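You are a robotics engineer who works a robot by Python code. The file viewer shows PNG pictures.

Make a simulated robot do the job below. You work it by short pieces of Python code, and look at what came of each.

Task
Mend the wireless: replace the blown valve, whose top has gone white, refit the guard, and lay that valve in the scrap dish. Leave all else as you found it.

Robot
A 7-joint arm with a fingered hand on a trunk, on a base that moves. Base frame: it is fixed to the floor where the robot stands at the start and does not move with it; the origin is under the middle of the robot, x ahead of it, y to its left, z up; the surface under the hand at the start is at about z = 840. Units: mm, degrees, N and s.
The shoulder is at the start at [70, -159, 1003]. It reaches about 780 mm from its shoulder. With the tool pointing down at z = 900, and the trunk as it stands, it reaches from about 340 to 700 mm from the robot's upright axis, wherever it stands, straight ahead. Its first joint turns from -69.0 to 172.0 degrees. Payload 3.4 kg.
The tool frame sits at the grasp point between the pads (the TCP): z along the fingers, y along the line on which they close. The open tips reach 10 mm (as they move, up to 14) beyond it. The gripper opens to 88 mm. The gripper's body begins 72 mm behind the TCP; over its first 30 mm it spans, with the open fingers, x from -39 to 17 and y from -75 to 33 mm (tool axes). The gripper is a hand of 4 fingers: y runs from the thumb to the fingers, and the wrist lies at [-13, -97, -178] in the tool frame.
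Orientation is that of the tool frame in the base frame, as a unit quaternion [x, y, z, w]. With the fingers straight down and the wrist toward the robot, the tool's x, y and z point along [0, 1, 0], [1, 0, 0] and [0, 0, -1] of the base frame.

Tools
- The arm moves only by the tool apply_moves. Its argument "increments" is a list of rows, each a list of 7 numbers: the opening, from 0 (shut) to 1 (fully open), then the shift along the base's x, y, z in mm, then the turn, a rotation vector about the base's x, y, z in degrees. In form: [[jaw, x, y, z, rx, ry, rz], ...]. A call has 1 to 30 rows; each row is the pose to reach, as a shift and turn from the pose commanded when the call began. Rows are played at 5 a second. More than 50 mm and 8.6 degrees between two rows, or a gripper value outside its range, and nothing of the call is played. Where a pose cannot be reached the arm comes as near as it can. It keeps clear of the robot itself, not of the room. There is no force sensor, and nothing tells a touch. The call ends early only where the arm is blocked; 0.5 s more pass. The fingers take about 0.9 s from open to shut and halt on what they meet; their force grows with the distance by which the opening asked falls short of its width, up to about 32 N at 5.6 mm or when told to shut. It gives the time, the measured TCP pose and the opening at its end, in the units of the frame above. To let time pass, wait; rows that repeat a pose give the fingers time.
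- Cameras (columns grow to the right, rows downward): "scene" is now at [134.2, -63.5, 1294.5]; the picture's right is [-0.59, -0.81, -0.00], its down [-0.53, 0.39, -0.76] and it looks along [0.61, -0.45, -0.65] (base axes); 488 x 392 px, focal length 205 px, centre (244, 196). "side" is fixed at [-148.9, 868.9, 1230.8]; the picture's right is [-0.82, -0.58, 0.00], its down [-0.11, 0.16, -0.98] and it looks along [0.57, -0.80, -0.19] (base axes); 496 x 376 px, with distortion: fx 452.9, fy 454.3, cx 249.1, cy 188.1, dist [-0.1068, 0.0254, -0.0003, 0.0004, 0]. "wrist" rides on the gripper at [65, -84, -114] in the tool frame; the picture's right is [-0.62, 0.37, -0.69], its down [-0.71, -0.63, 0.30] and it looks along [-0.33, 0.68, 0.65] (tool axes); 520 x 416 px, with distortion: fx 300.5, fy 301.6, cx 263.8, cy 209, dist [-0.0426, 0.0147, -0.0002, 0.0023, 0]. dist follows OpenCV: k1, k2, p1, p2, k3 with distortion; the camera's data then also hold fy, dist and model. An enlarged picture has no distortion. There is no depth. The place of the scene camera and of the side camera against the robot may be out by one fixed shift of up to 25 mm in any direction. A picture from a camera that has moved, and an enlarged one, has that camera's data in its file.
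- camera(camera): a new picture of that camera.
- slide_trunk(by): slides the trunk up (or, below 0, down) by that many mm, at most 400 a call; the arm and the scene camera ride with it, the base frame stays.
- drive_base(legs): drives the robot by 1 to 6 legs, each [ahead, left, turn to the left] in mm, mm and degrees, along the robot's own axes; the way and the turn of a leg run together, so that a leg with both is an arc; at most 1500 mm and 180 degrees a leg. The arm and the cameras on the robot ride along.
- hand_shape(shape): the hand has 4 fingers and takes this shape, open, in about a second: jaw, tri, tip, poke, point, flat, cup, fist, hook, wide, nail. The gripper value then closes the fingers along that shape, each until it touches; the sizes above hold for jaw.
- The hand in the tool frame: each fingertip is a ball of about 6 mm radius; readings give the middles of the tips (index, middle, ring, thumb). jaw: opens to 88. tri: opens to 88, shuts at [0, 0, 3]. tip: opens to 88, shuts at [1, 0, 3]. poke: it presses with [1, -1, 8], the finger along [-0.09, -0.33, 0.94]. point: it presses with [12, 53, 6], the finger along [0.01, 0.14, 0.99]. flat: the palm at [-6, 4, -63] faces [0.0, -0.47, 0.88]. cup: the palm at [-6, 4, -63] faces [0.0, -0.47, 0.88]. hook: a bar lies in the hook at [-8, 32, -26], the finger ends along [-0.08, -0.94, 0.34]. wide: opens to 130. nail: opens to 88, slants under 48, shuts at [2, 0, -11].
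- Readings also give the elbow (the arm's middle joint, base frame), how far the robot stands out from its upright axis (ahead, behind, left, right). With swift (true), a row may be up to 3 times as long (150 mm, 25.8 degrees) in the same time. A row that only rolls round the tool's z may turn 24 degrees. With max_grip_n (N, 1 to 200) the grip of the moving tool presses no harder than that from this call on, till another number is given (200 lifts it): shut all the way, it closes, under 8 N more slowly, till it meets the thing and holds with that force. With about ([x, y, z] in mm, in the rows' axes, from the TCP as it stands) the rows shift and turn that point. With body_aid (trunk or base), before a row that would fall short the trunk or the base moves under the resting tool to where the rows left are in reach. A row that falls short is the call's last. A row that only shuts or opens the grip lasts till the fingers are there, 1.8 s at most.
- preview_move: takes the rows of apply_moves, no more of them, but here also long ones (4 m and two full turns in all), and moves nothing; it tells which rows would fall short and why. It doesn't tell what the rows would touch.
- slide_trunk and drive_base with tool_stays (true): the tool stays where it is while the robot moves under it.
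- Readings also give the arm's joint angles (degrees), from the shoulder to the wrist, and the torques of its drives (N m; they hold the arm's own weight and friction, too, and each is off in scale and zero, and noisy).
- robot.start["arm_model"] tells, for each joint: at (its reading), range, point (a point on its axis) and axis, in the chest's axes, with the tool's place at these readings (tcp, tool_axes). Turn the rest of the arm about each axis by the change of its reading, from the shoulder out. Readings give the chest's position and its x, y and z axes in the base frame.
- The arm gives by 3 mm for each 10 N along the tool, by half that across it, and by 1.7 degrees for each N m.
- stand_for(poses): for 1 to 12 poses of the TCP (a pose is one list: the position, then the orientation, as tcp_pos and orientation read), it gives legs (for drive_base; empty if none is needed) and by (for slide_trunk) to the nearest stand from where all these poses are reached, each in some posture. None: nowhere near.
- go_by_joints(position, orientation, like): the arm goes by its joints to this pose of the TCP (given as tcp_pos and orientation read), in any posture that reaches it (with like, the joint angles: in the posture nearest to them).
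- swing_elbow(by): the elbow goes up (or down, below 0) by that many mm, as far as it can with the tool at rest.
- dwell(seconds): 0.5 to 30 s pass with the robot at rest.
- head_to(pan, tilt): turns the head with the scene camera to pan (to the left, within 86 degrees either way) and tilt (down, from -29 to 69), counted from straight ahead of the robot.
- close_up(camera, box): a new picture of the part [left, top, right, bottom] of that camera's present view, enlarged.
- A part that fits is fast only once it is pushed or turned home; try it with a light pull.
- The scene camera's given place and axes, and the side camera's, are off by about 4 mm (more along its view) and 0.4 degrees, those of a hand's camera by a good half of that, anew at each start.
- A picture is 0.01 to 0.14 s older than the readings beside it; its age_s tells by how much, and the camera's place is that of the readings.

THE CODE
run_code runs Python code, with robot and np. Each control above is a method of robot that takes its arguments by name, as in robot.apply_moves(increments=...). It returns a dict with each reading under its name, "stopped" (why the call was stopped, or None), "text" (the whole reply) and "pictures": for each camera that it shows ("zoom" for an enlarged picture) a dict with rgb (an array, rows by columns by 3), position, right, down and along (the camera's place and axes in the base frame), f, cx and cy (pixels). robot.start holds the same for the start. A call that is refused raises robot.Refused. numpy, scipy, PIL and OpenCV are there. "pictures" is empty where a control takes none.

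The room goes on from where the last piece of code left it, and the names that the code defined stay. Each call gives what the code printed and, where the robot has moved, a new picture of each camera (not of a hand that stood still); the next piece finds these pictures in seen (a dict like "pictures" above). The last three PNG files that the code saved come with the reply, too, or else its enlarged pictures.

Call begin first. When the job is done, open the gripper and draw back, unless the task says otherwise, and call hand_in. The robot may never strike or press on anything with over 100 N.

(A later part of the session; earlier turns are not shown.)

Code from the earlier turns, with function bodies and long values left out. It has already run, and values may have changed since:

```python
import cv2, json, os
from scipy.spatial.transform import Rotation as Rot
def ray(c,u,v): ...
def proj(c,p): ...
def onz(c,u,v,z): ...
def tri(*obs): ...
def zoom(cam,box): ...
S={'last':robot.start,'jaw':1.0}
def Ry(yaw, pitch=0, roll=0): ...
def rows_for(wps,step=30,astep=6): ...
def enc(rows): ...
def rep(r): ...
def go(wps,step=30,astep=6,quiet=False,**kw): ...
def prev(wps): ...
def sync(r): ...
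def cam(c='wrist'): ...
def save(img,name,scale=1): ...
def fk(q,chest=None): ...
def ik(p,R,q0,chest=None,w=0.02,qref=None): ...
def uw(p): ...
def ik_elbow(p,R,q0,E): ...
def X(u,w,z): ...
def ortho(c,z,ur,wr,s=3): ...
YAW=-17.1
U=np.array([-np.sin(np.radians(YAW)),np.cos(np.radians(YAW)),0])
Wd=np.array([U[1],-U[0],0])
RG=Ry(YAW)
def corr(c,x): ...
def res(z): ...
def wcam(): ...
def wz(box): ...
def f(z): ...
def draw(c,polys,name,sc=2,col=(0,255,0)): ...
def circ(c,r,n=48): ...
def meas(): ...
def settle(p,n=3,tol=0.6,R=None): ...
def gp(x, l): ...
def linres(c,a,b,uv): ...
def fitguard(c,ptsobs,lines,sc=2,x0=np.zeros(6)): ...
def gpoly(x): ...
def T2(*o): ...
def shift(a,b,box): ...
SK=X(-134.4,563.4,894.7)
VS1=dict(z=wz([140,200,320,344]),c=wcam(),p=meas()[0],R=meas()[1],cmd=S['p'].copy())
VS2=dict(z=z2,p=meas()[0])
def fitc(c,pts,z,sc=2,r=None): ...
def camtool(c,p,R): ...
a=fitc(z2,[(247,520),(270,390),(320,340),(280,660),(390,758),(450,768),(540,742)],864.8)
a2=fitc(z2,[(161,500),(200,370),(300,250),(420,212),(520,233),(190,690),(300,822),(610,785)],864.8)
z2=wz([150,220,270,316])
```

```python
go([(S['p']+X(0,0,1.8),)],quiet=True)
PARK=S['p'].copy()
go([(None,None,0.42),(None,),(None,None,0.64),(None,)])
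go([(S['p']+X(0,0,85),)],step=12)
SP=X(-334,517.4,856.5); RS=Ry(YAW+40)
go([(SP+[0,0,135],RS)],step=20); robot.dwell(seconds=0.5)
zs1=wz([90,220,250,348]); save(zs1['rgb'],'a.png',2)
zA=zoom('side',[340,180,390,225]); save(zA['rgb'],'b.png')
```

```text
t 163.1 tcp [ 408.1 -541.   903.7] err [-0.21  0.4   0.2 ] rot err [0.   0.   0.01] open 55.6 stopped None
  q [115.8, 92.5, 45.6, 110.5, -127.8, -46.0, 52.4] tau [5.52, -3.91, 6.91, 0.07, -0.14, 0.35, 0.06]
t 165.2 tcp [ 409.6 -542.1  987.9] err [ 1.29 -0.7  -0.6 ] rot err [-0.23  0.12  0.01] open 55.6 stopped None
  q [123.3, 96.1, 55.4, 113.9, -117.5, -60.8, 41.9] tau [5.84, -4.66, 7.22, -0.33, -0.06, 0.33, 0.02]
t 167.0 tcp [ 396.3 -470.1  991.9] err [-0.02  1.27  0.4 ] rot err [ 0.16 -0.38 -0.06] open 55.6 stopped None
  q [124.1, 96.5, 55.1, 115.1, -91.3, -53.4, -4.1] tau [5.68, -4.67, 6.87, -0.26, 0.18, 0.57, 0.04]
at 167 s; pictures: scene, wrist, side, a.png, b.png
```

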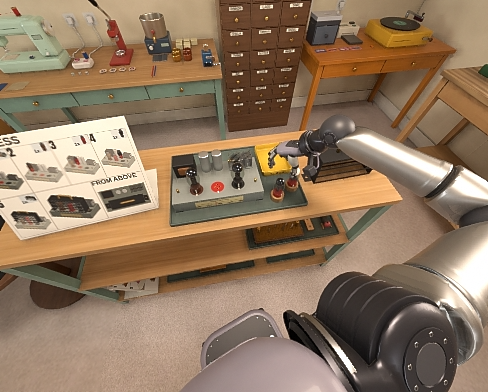

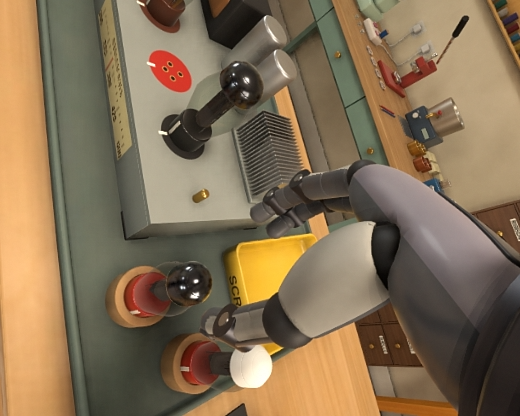

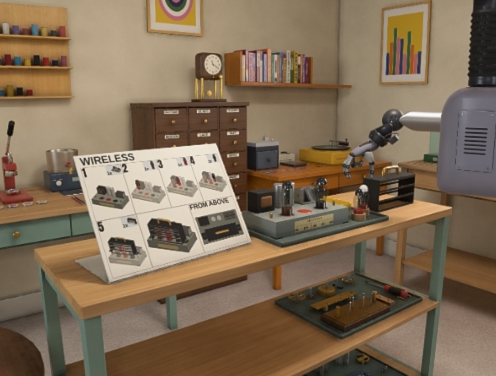

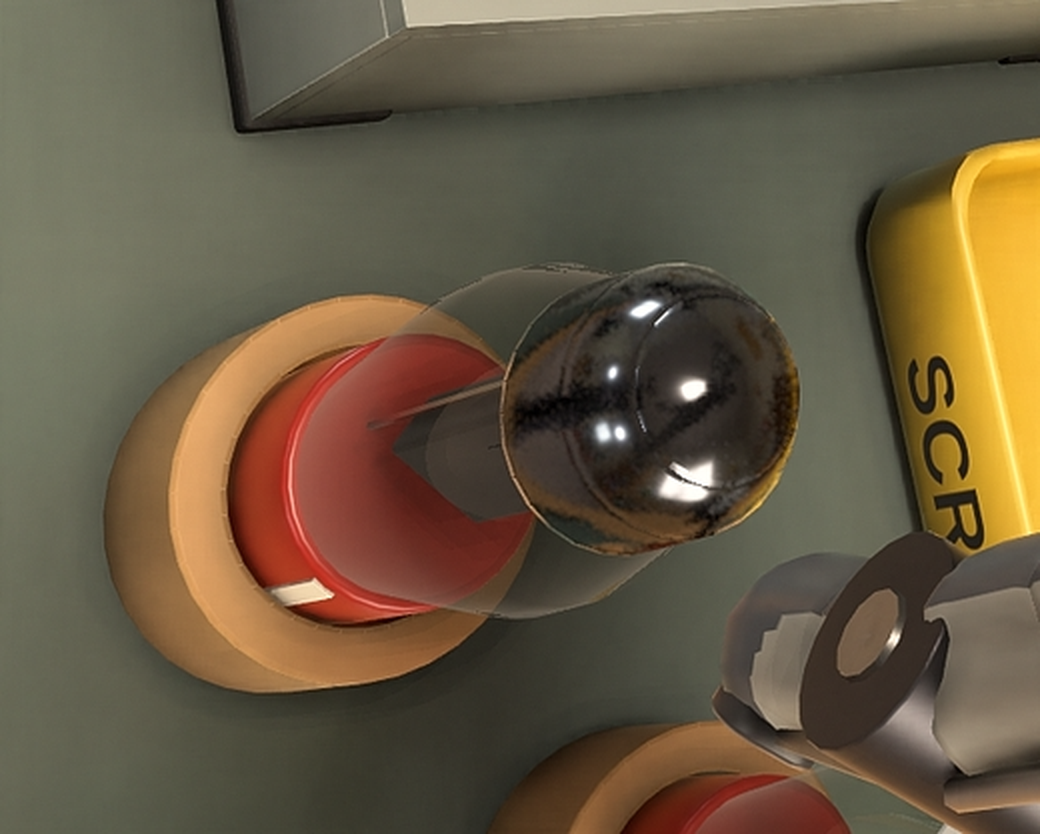

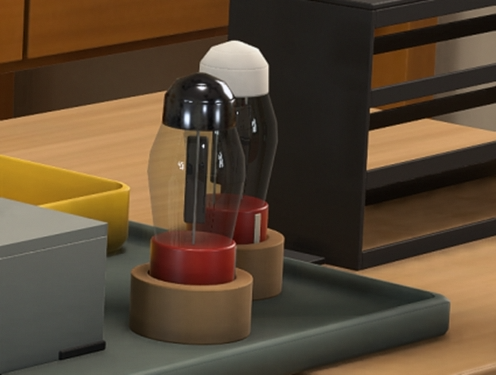

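```python
print(fitc(zs1,[(168,490),(200,390),(280,315),(370,294),(200,610),(290,675),(360,684),(470,625)],864.8))
go([(SP+[0,0,48],RS)],step=10)
settle(SP+[0,0,47.7],n=2,tol=0.9); robot.dwell(seconds=0.5)
zq=wz([140,200,320,344])
def blend(a,b,name):
    A=cv2.resize(np.ascontiguousarray(a['rgb']),None,fx=2,fy=2,interpolation=cv2.INTER_CUBIC);Bm=cv2.resize(np.ascontiguousarray(b['rgb']),None,fx=2,fy=2,interpolation=cv2.INTER_CUBIC)
    g=cv2.cvtColor(cv2.GaussianBlur(np.ascontiguousarray(A),(0,0),1.5),cv2.COLOR_RGB2LAB)
    e=cv2.Canny(g[...,0],10,25)|cv2.Canny(g[...,1],8,20)
    Bm=Bm.copy();Bm[e>0]=(0,255,0); save(Bm,name)
blend(VS1['z'],zq,'a.png'); save(zq['rgb'],'b.png',2)
```

```text
(array([-332.75,  517.44,   23.24]), array([-0.12, -0.12,  0.03,  0.15,  0.02,  0.01,  0.36, -0.32]))
t 169.8 tcp [ 397.5 -471.8  902.9] err [ 1.18 -0.43 -1.6 ] rot err [-0.16 -0.03  0.1 ] open 55.6 stopped None
  q [116.6, 92.1, 44.6, 110.9, -95.6, -35.9, -4.1] tau [5.2, -4.36, 6.58, 0.34, 0.08, 0.56, 0.09]
settled [-334.5   516.91  905.6 ] target [-334.   517.4  904.2] cmd [-332.93  517.18  905.3 ]
at 171 s; pictures: scene, wrist, side, a.png, b.png
```

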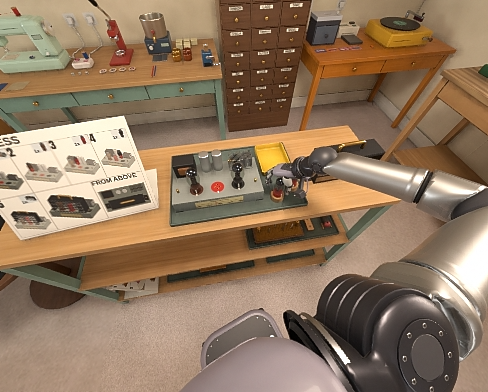

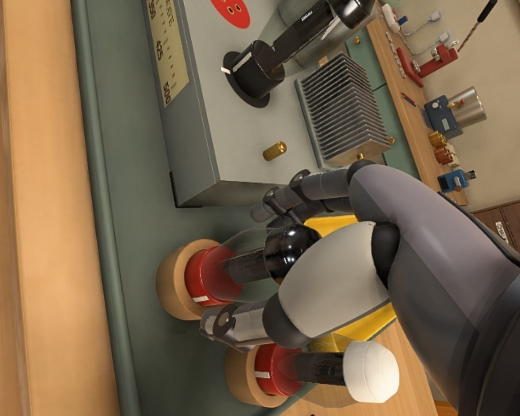

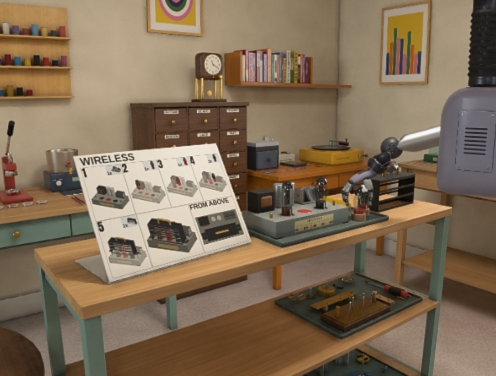

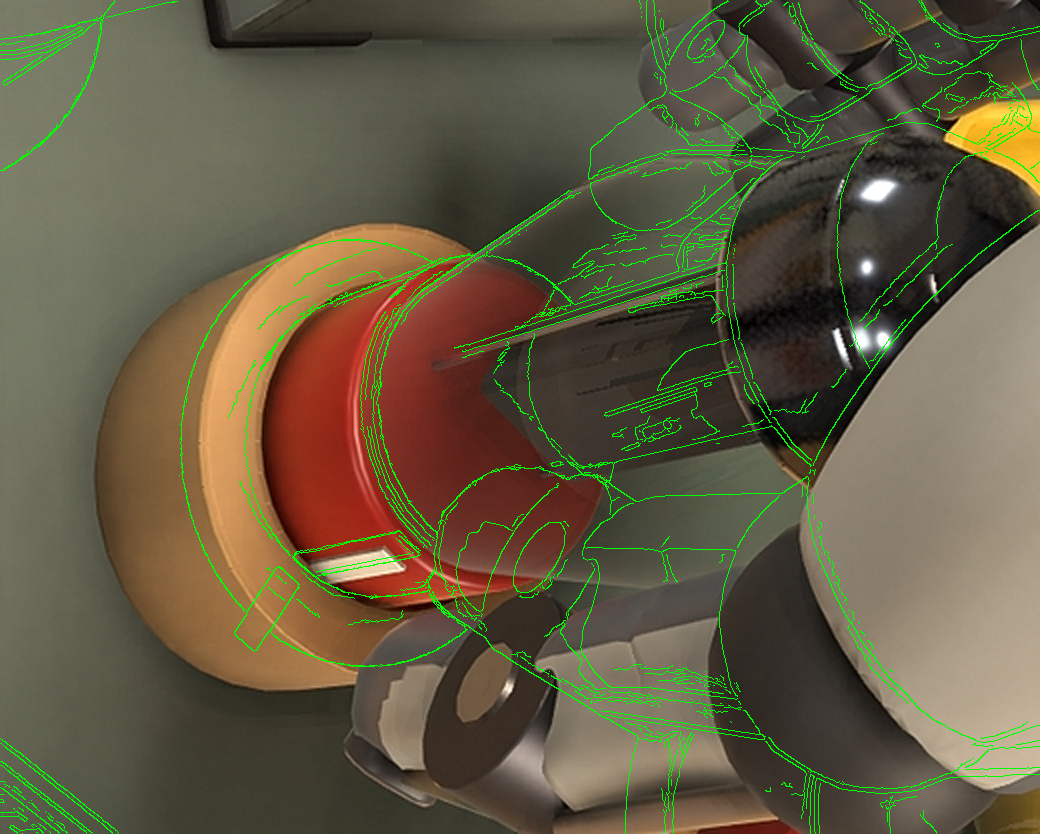

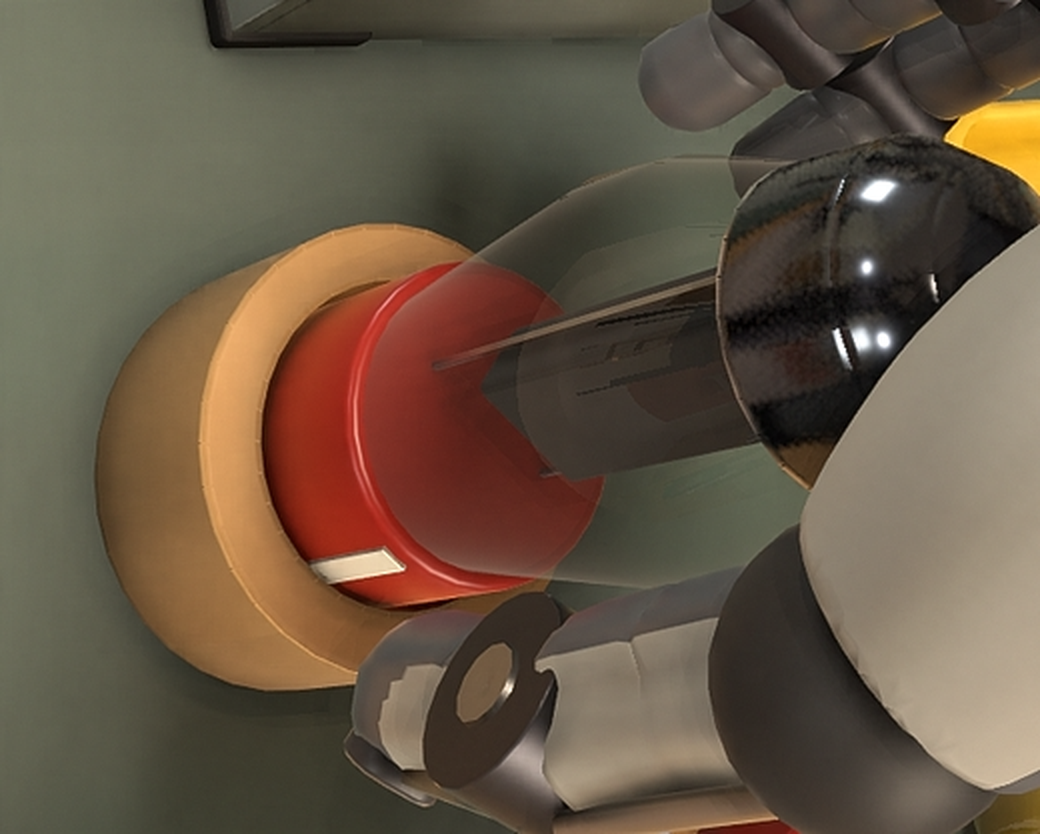

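```python
RS=Ry(YAW+41.5)
go([(S['p']+RS.apply([0,-1.3,1.0]),RS),(None,)])
r=go([(None,None,0.47),(None,)],max_grip_n=14)
r=go([(None,None,0.0),(None,),(None,)],max_grip_n=14); print(r['fingertips'])
robot.dwell(seconds=0.5)
zq=wz([140,200,320,344]); blend(VS1['z'],zq,'a.png')
```

```text
t 171.9 tcp [ 395.4 -471.   903.1] err [ 0.16 -0.18 -1.2 ] rot err [-0.06 -0.1  -0.32] open 55.6 stopped None
  q [116.7, 92.3, 44.6, 110.8, -93.7, -36.1, -7.0] tau [5.65, -3.47, 6.66, -0.04, 0.2, 0.47, 0.04]
t 173.2 tcp [ 395.3 -471.   903.1] err [ 0.06 -0.18 -1.2 ] rot err [-0.16 -0.03 -0.16] open 41.4 stopped None
  q [116.7, 92.3, 44.6, 110.8, -93.6, -36.1, -7.0] tau [5.55, -3.99, 6.83, 0.11, 0.13, 0.49, 0.07]
t 174.9 tcp [ 395.3 -471.   902.9] err [ 0.06 -0.18 -1.4 ] rot err [-0.16 -0.03 -0.16] open 27.7 stopped None
  q [116.7, 92.3, 44.6, 110.8, -93.6, -36.1, -7.0] tau [5.77, -4.2, 7.0, 0.22, 0.14, 0.54, 0.06]
[[6.8, 19.4, 3.4], [-7.1, 19.5, 2.8], [-21.2, -6.3, -50.8], [0.1, -20.4, 1.6]]
at 175 s; pictures: scene, wrist, side, a.png
```

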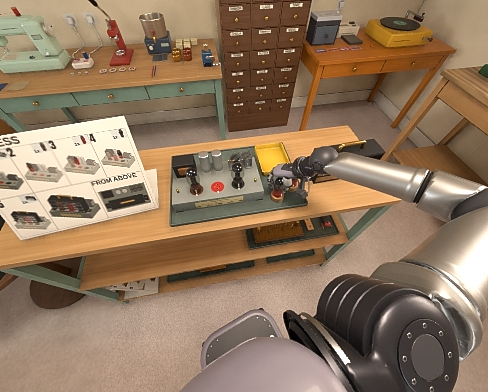

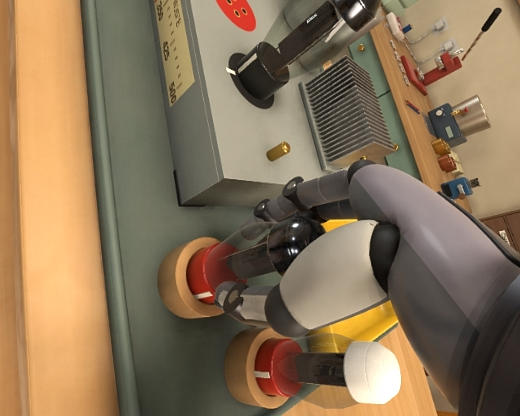

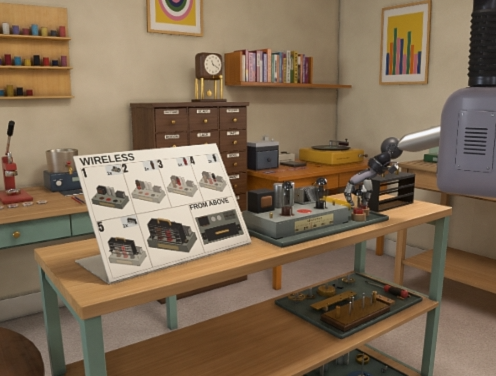

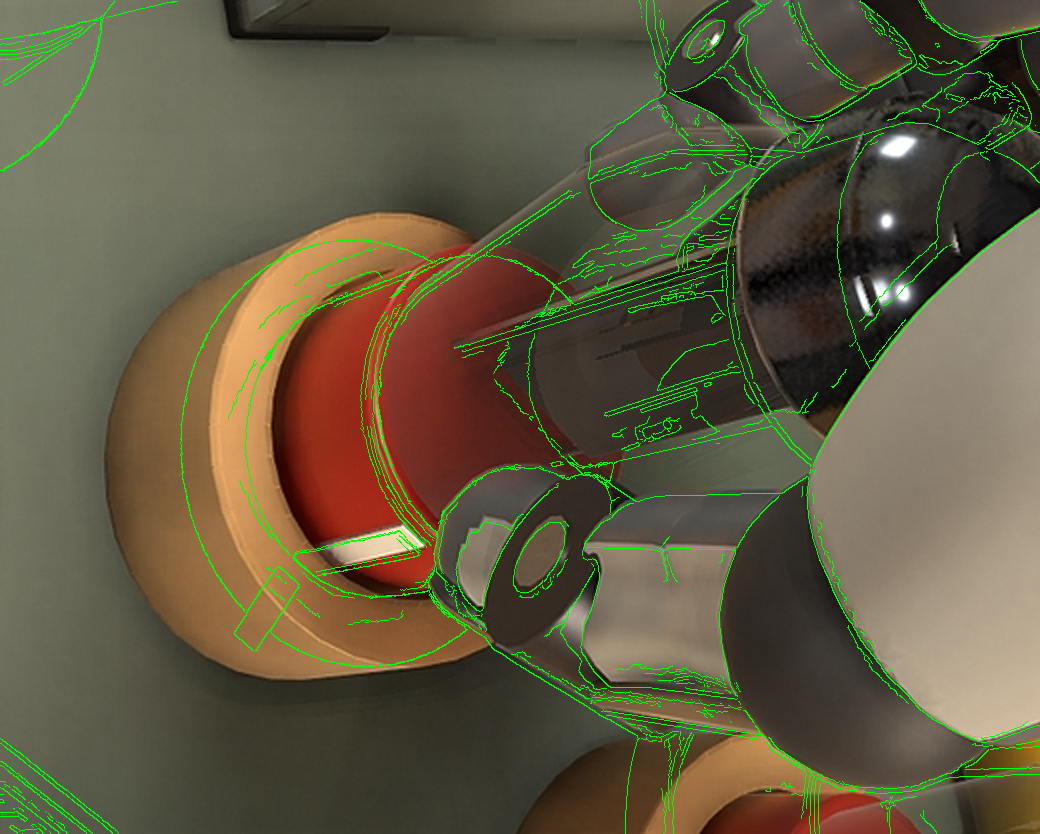

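```python
go([(S['p']+X(0,0,12),)],step=3)
go([(S['p']+X(0,0,35),)],step=8); robot.dwell(seconds=0.5)
zq=wz([140,200,320,344]); blend(VS1['z'],zq,'a.png'); save(zq['rgb'],'b.png',2)
zA=zoom('side',[335,170,385,215]); save(zA['rgb'],'c.png',2)
```

```text
t 176.7 tcp [ 394.3 -472.   914.9] err [-0.94 -1.18 -1.4 ] rot err [-0.16 -0.03 -0.22] open 26.4 stopped None
  q [117.9, 93.3, 46.0, 111.7, -93.5, -38.8, -7.0] tau [6.09, -3.59, 7.15, 0.48, 0.08, 0.43, 0.11]
t 178.1 tcp [ 394.6 -470.5  950.4] err [-0.64  0.32 -0.9 ] rot err [-0.12 -0.19 -0.22] open 26.9 stopped None
  q [121.2, 95.7, 50.3, 113.6, -92.2, -46.5, -7.0] tau [5.92, -4.18, 7.34, 0.22, 0.24, 0.44, 0.05]
at 179 s; pictures: scene, wrist, side, a.png, b.png, c.png
```

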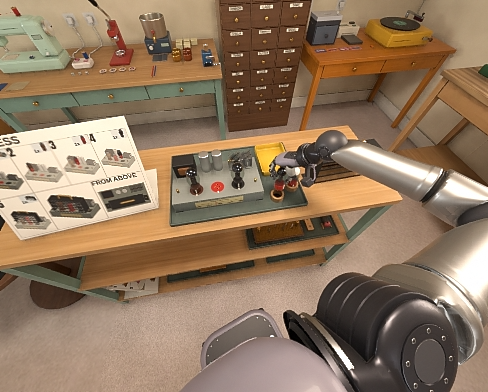

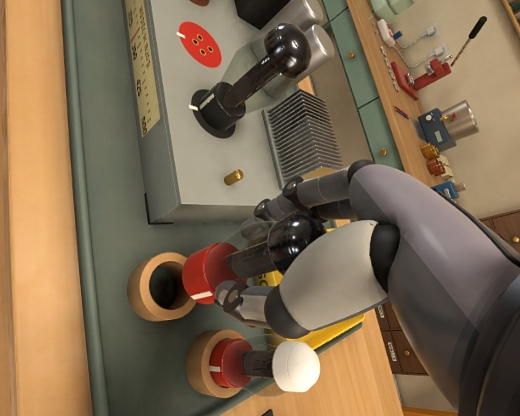

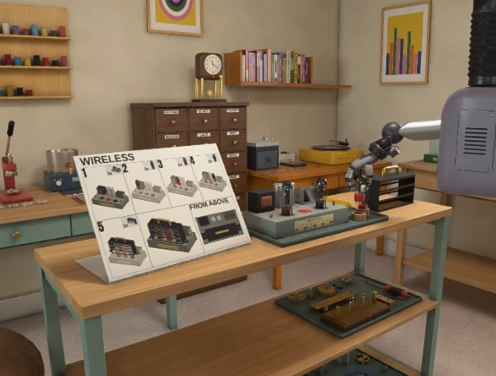

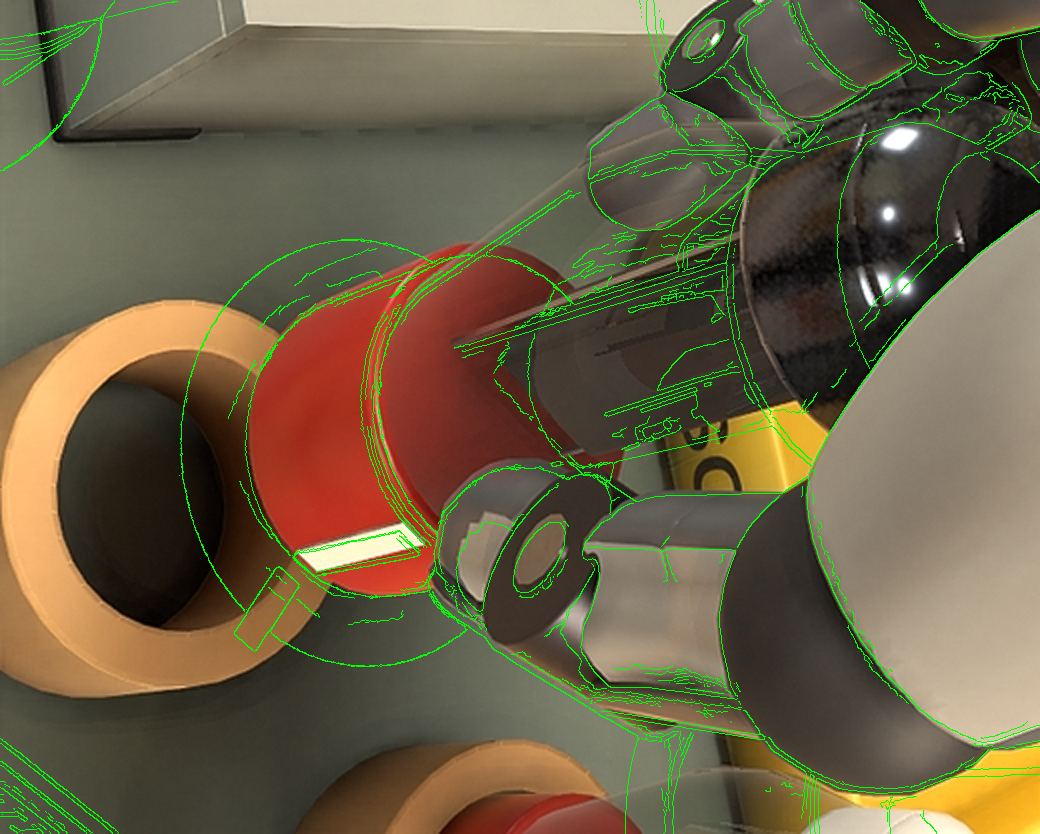

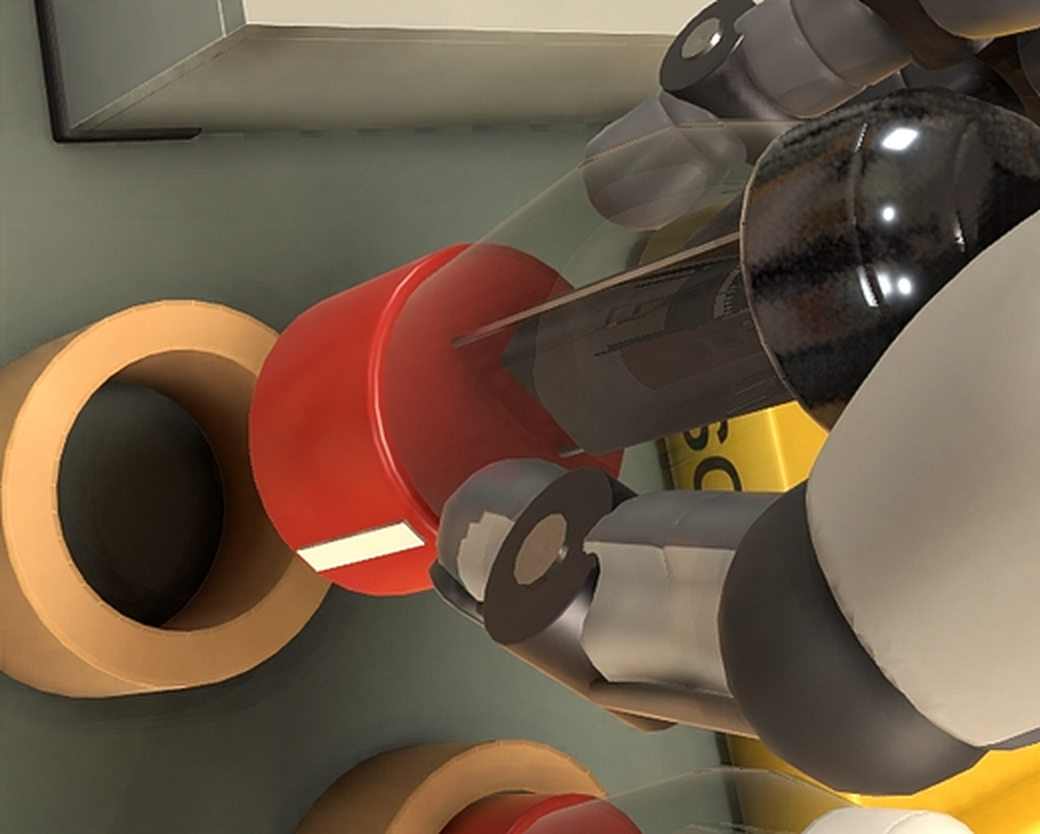

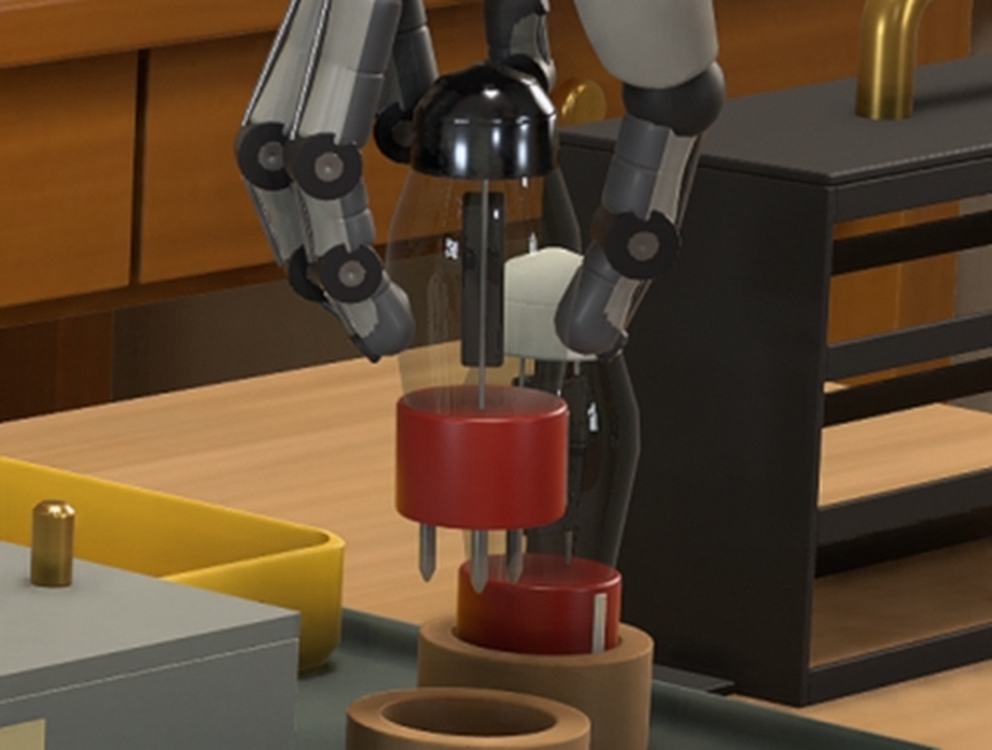

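```python
c0=VS1['z']
def jac(h):
    p=SK+[0,0,h]; a=proj(c0,p)[0]
    return np.array([(proj(c0,p+d)[0]-a)*2 for d in (U,Wd,np.array([0,0,1.]))]).T
for h,sft in ((0,(1,-1)),(20.5,(5,-10)),(67,(13,-33))):
    J=jac(h); print(h,J.ravel(),np.linalg.solve(J[:,:2],sft))
```

```text
0 [-6.29  4.68  5.18 -5.92 -7.19 -1.39] [-0.03  0.17]
20.5 [-6.56  4.59  6.02 -6.44 -7.62 -1.62] [0.1  1.23]
67 [-7.18  3.95  8.87 -8.02 -8.8  -2.39] [0.17 3.6 ]
at 179 s; pictures: none, as the robot has not moved
```

```python
RT_=Rot.from_rotvec(U*np.radians(-2.8)); RI=RT_*RG
PI=SK+RT_.apply(VS1['cmd']-SK)+X(0,-0.15,0)
go([(X(-334,517,1088),RS)],step=18)
go([(PI+[0,0,146],RI)],step=20)
go([(PI+[0,0,50],RI)],step=12)
go([(PI+[0,0,20],RI)],step=6); robot.dwell(seconds=0.5)
zq=wz([140,200,320,344]); blend(VS2['z'],zq,'a.png')
zA=zoom('side',[283,173,328,218]); save(zA['rgb'],'b.png',2)
zB=zoom('scene',[193,160,243,200]); save(zB['rgb'],'c.png',2)
```

```text
t 180.8 tcp [ 395.1 -472.1 1088.4] err [-0.84 -0.85  0.4 ] rot err [-0.1   0.06 -0.22] open 26.8 stopped None
  q [132.5, 93.6, 64.3, 112.5, -83.1, -69.5, -4.5] tau [6.09, -6.37, 7.18, -0.76, 0.23, 0.44, 0.03]
t 183.6 tcp [ 495.2 -295.4 1087.6] err [ 0.06 -2.29 -0.33] rot err [0.21 0.23 0.02] open 26.9 stopped None
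  q [122.2, 48.3, 65.3, 110.2, -109.7, -74.0, 81.1] tau [10.51, -1.7, 6.86, -1.96, -0.39, 0.24, 0.08]
t 185.7 tcp [ 496.3 -293.4  992.4] err [ 1.16 -0.29  0.47] rot err [ 0.25 -0.02  0.02] open 27.7 stopped None
  q [112.7, 47.0, 59.1, 111.7, -122.7, -67.0, 91.3] tau [10.65, -1.64, 6.61, -1.16, -0.44, 0.09, 0.12]
t 187.1 tcp [ 495.1 -293.4  962.8] err [-0.04 -0.29  0.87] rot err [0.28 0.14 0.02] open 27.3 stopped None
  q [109.2, 46.7, 58.1, 111.4, -126.8, -65.5, 94.1] tau [10.75, -0.59, 6.58, -0.95, -0.44, 0.13, 0.1]
at 188 s; pictures: scene, wrist, side, a.png, b.png, c.png
```

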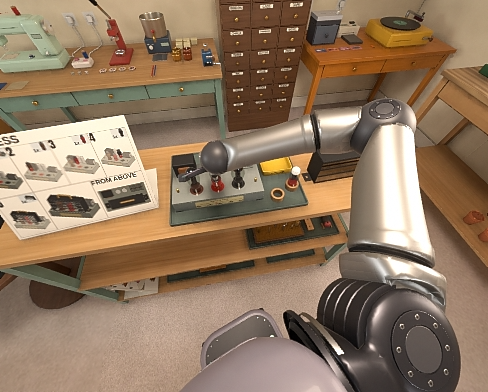

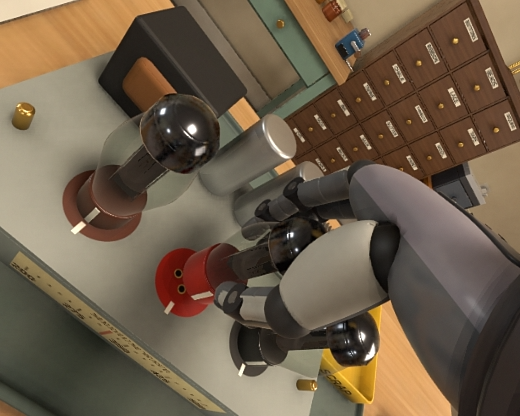

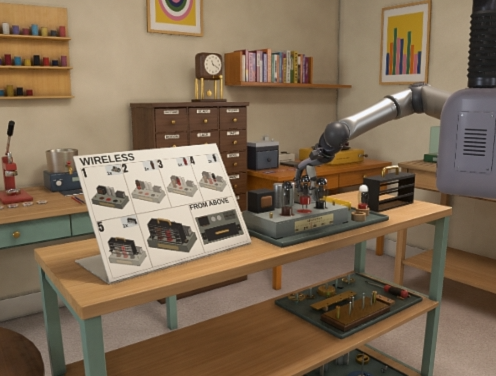

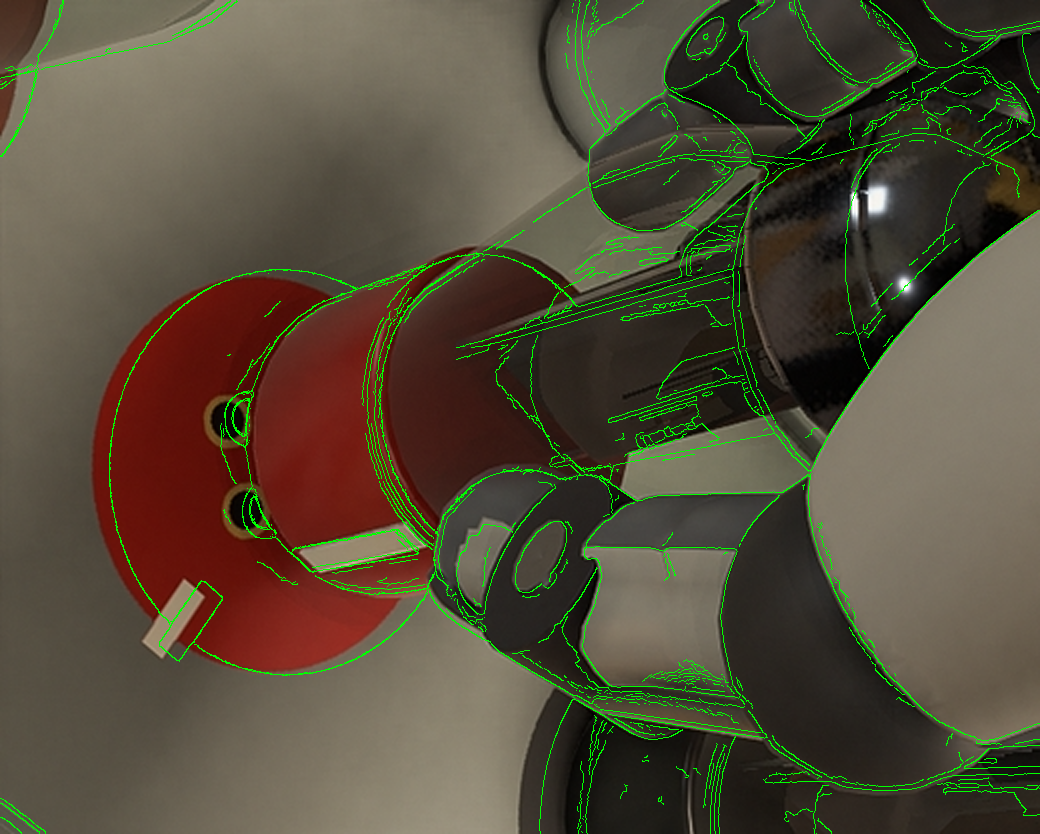

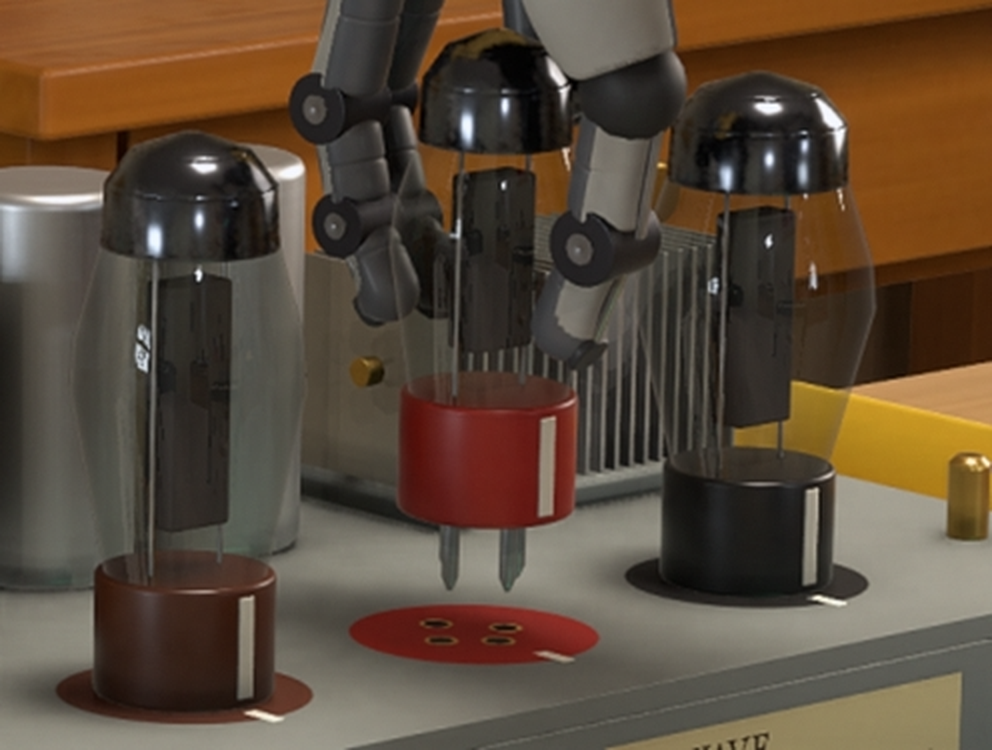

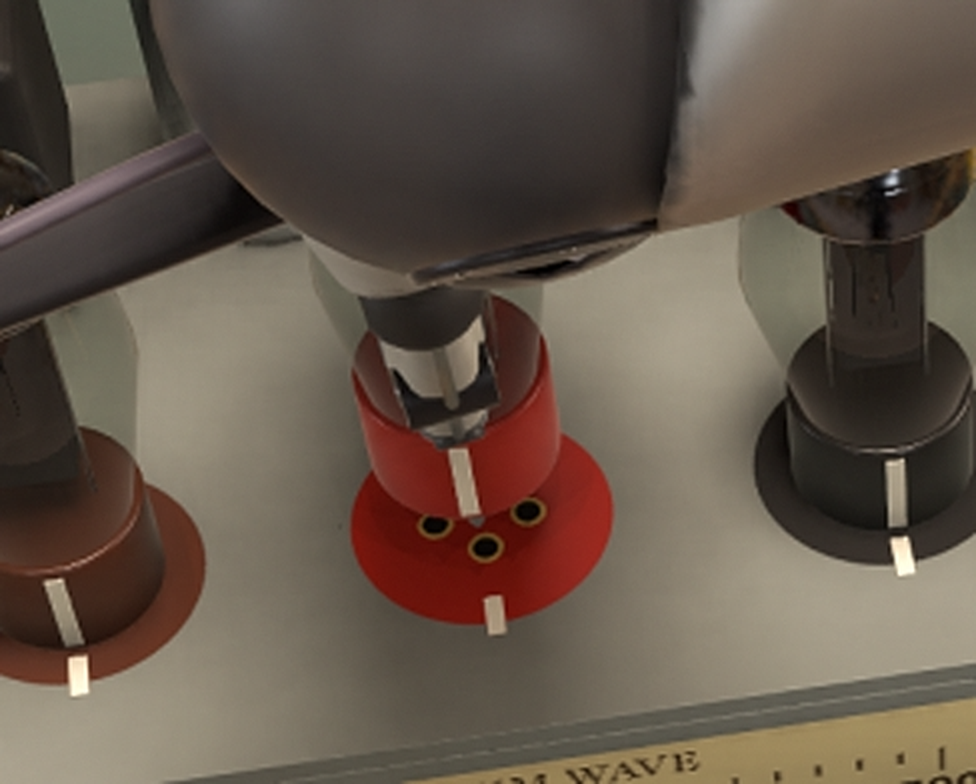

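```python
go([(S['p']+X(-0.4,2.1,0),),(S['p']+X(-0.4,2.1,-5.5),)],step=2); robot.dwell(seconds=0.5)
def look3():
    global zq,zA,zB
    zq=wz([140,200,320,344]); blend(VS2['z'],zq,'a.png')
    zA=zoom('side',[294,200,316,217]); save(zA['rgb'],'b.png',1.6)
    zB=zoom('scene',[204,174,230,195]); save(zB['rgb'],'c.png',1.6)
look3()
```

```text
t 189.1 tcp [ 497.5 -295.2  956.2] err [ 0.47 -1.09 -0.23] rot err [0.18 0.07 0.27] open 27.3 stopped None
  q [108.4, 46.1, 57.7, 110.4, -127.5, -64.6, 94.4] tau [10.76, -1.4, 6.64, -1.48, -0.35, 0.13, 0.06]
at 190 s; pictures: scene, wrist, side, a.png, b.png, c.png
```

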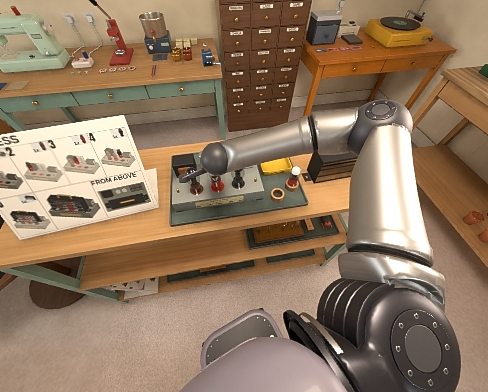

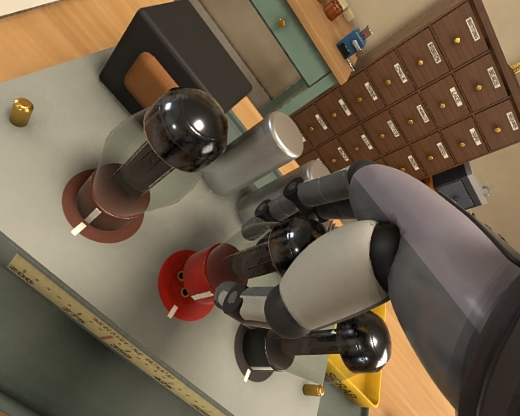

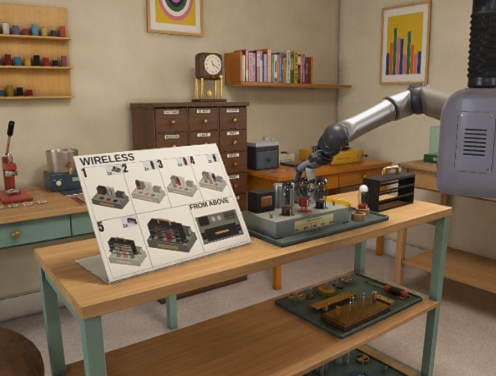

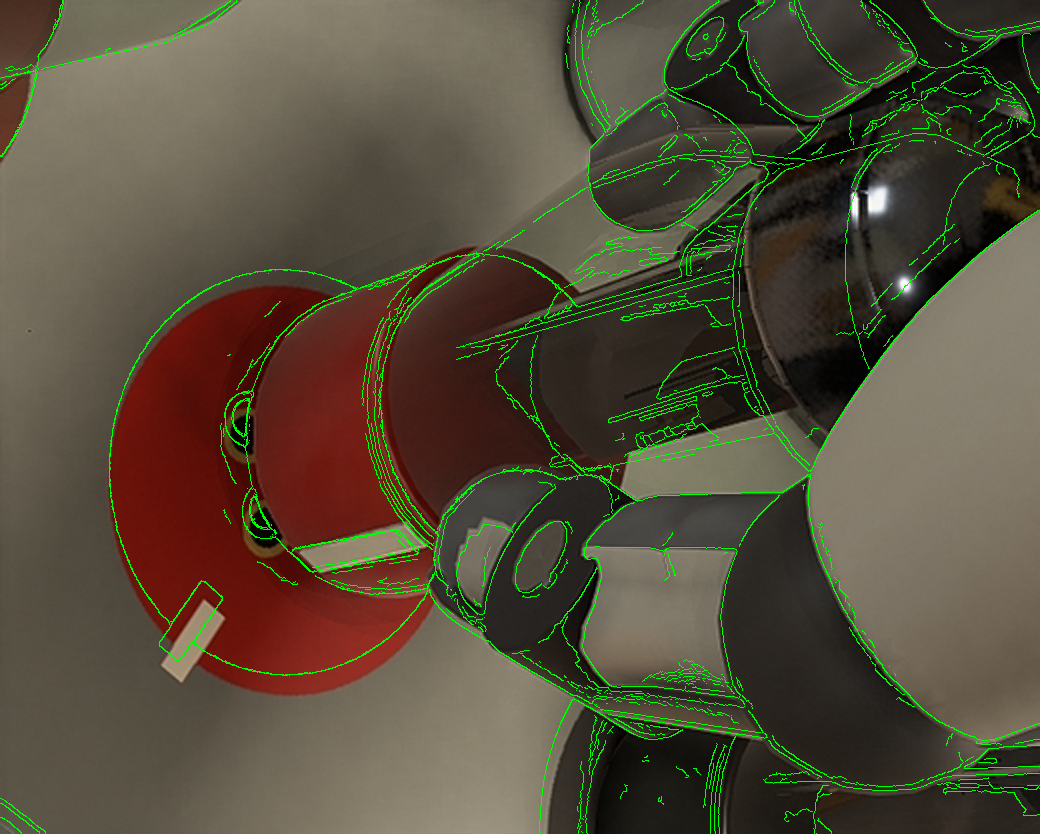

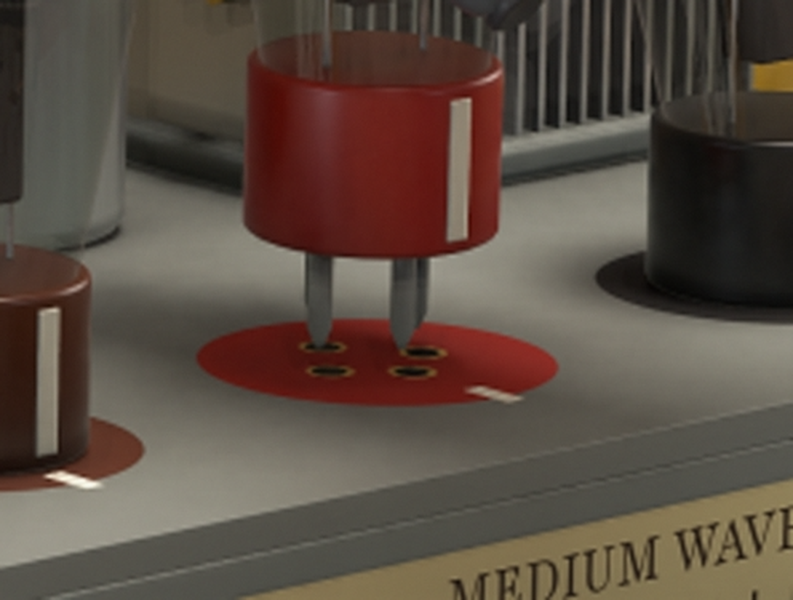

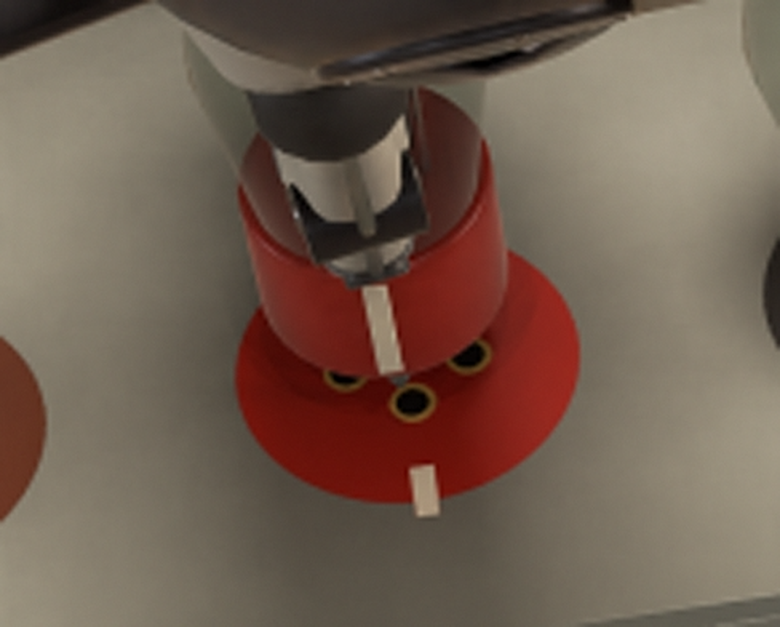

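```python
go([(S['p']+X(-0.9,-0.6,0),),(S['p']+X(-0.9,-0.6,-1.8),)],step=1); robot.dwell(seconds=0.5)
look3()
```

```text
t 191.0 tcp [ 496.  -294.9  954.3] err [-0.19 -0.11 -0.33] rot err [0.18 0.07 0.27] open 27.3 stopped None
  q [108.3, 46.4, 57.4, 110.8, -127.9, -64.6, 94.8] tau [11.69, -0.5, 6.65, -1.12, -0.3, 0.11, 0.03]
at 191 s; pictures: scene, wrist, side, a.png, b.png, c.png
```

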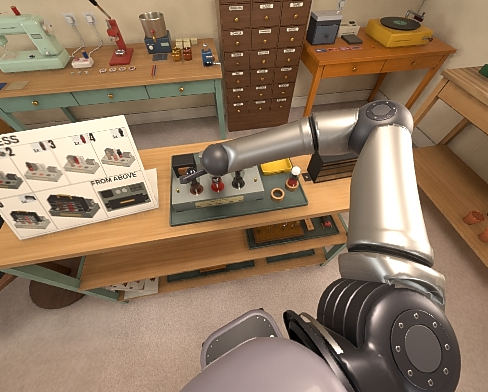

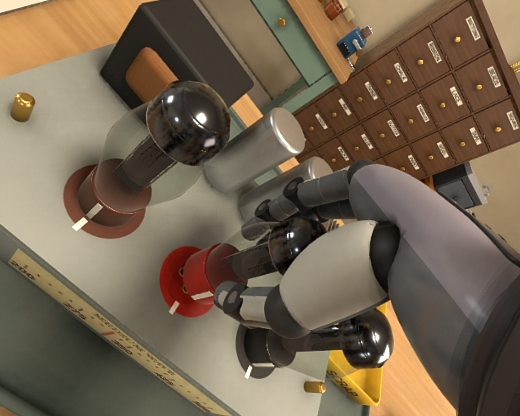

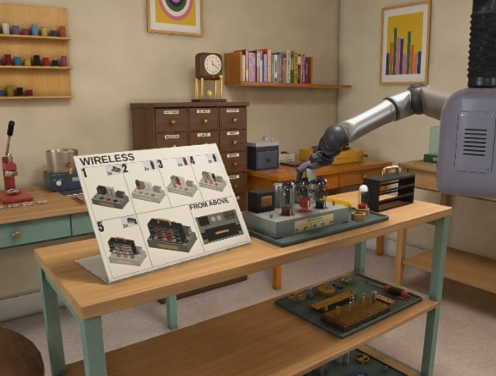

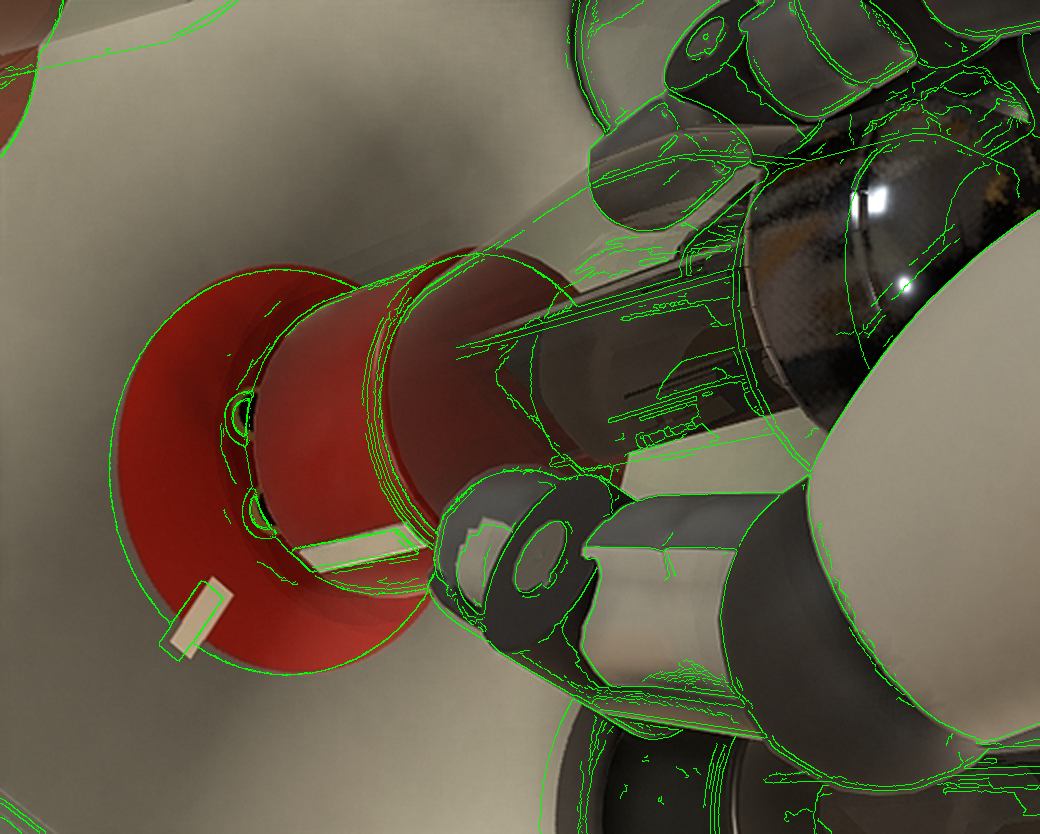

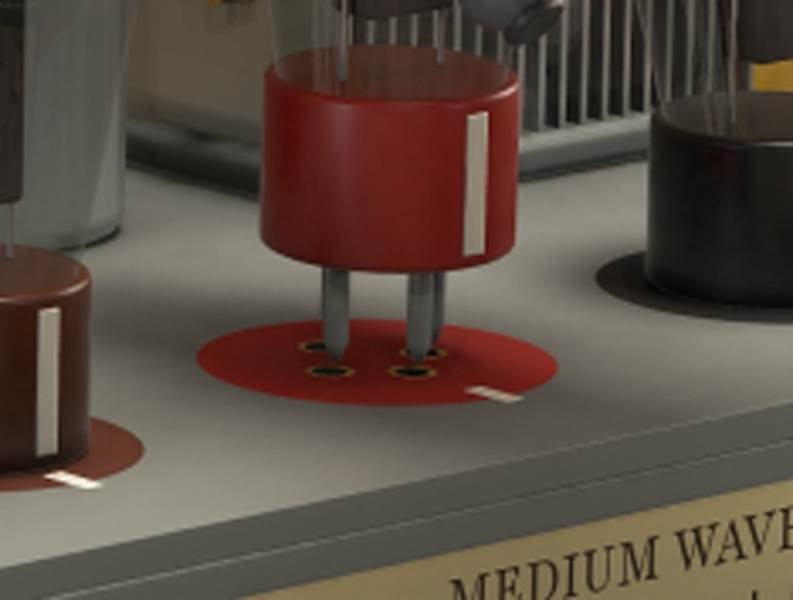

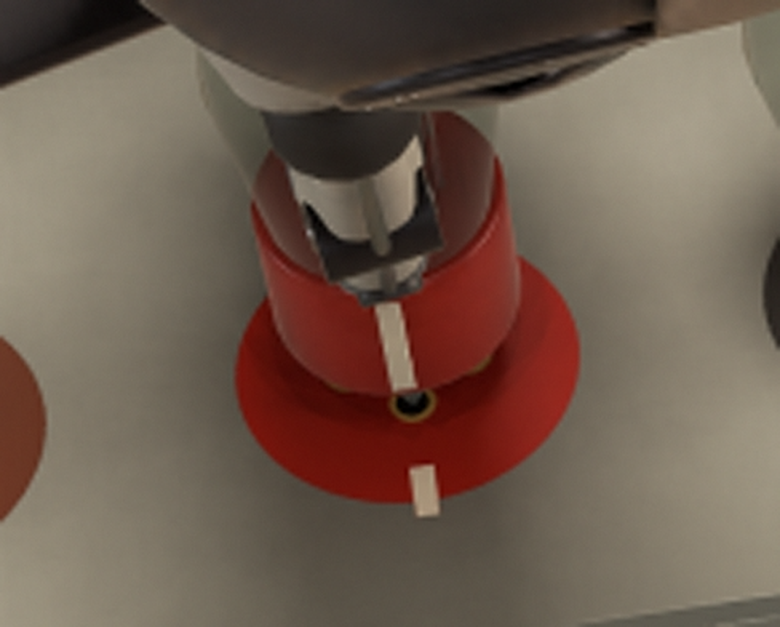

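```python
go([(S['p']+X(0.25,0.3,-1.5),)],step=1)
for k in range(3):
    r=go([(S['p']+X(0,0,-2),),(None,)],step=1)
    if r['joint torques'][0]<7.5: break
robot.dwell(seconds=0.5); look3()
```

```text
t 192.2 tcp [ 496.5 -294.3  953.1] err [-0.05  0.34 -0.03] rot err [0.18 0.07 0.27] open 27.3 stopped None
  q [108.1, 46.3, 57.3, 110.7, -128.1, -64.5, 94.9] tau [10.78, -1.34, 6.72, -1.44, -0.39, 0.09, 0.11]
t 193.0 tcp [ 497.1 -293.5  950.9] err [ 0.55  1.14 -0.23] rot err [0.21 0.23 0.11] open 27.3 stopped None
  q [107.9, 46.2, 57.2, 110.5, -128.4, -64.3, 95.1] tau [11.59, -0.49, 6.57, -0.82, -0.36, 0.07, 0.03]
t 193.6 tcp [ 497.5 -294.7  949.6] err [ 0.95 -0.06  0.47] rot err [0.18 0.07 0.11] open 27.3 stopped None
  q [107.7, 46.0, 57.2, 110.4, -128.5, -64.2, 95.3] tau [10.87, -1.32, 6.68, -1.22, -0.35, 0.06, 0.07]
t 194.6 tcp [ 496.7 -295.1  947.9] err [ 0.15 -0.46  0.77] rot err [0.27 0.14 0.18] open 27.3 stopped None
  q [107.5, 46.0, 57.0, 110.3, -128.8, -64.0, 95.5] tau [10.82, -1.34, 6.75, -1.32, -0.39, 0.0, 0.12]
at 195 s; pictures: scene, wrist, side, a.png, b.png, c.png
```

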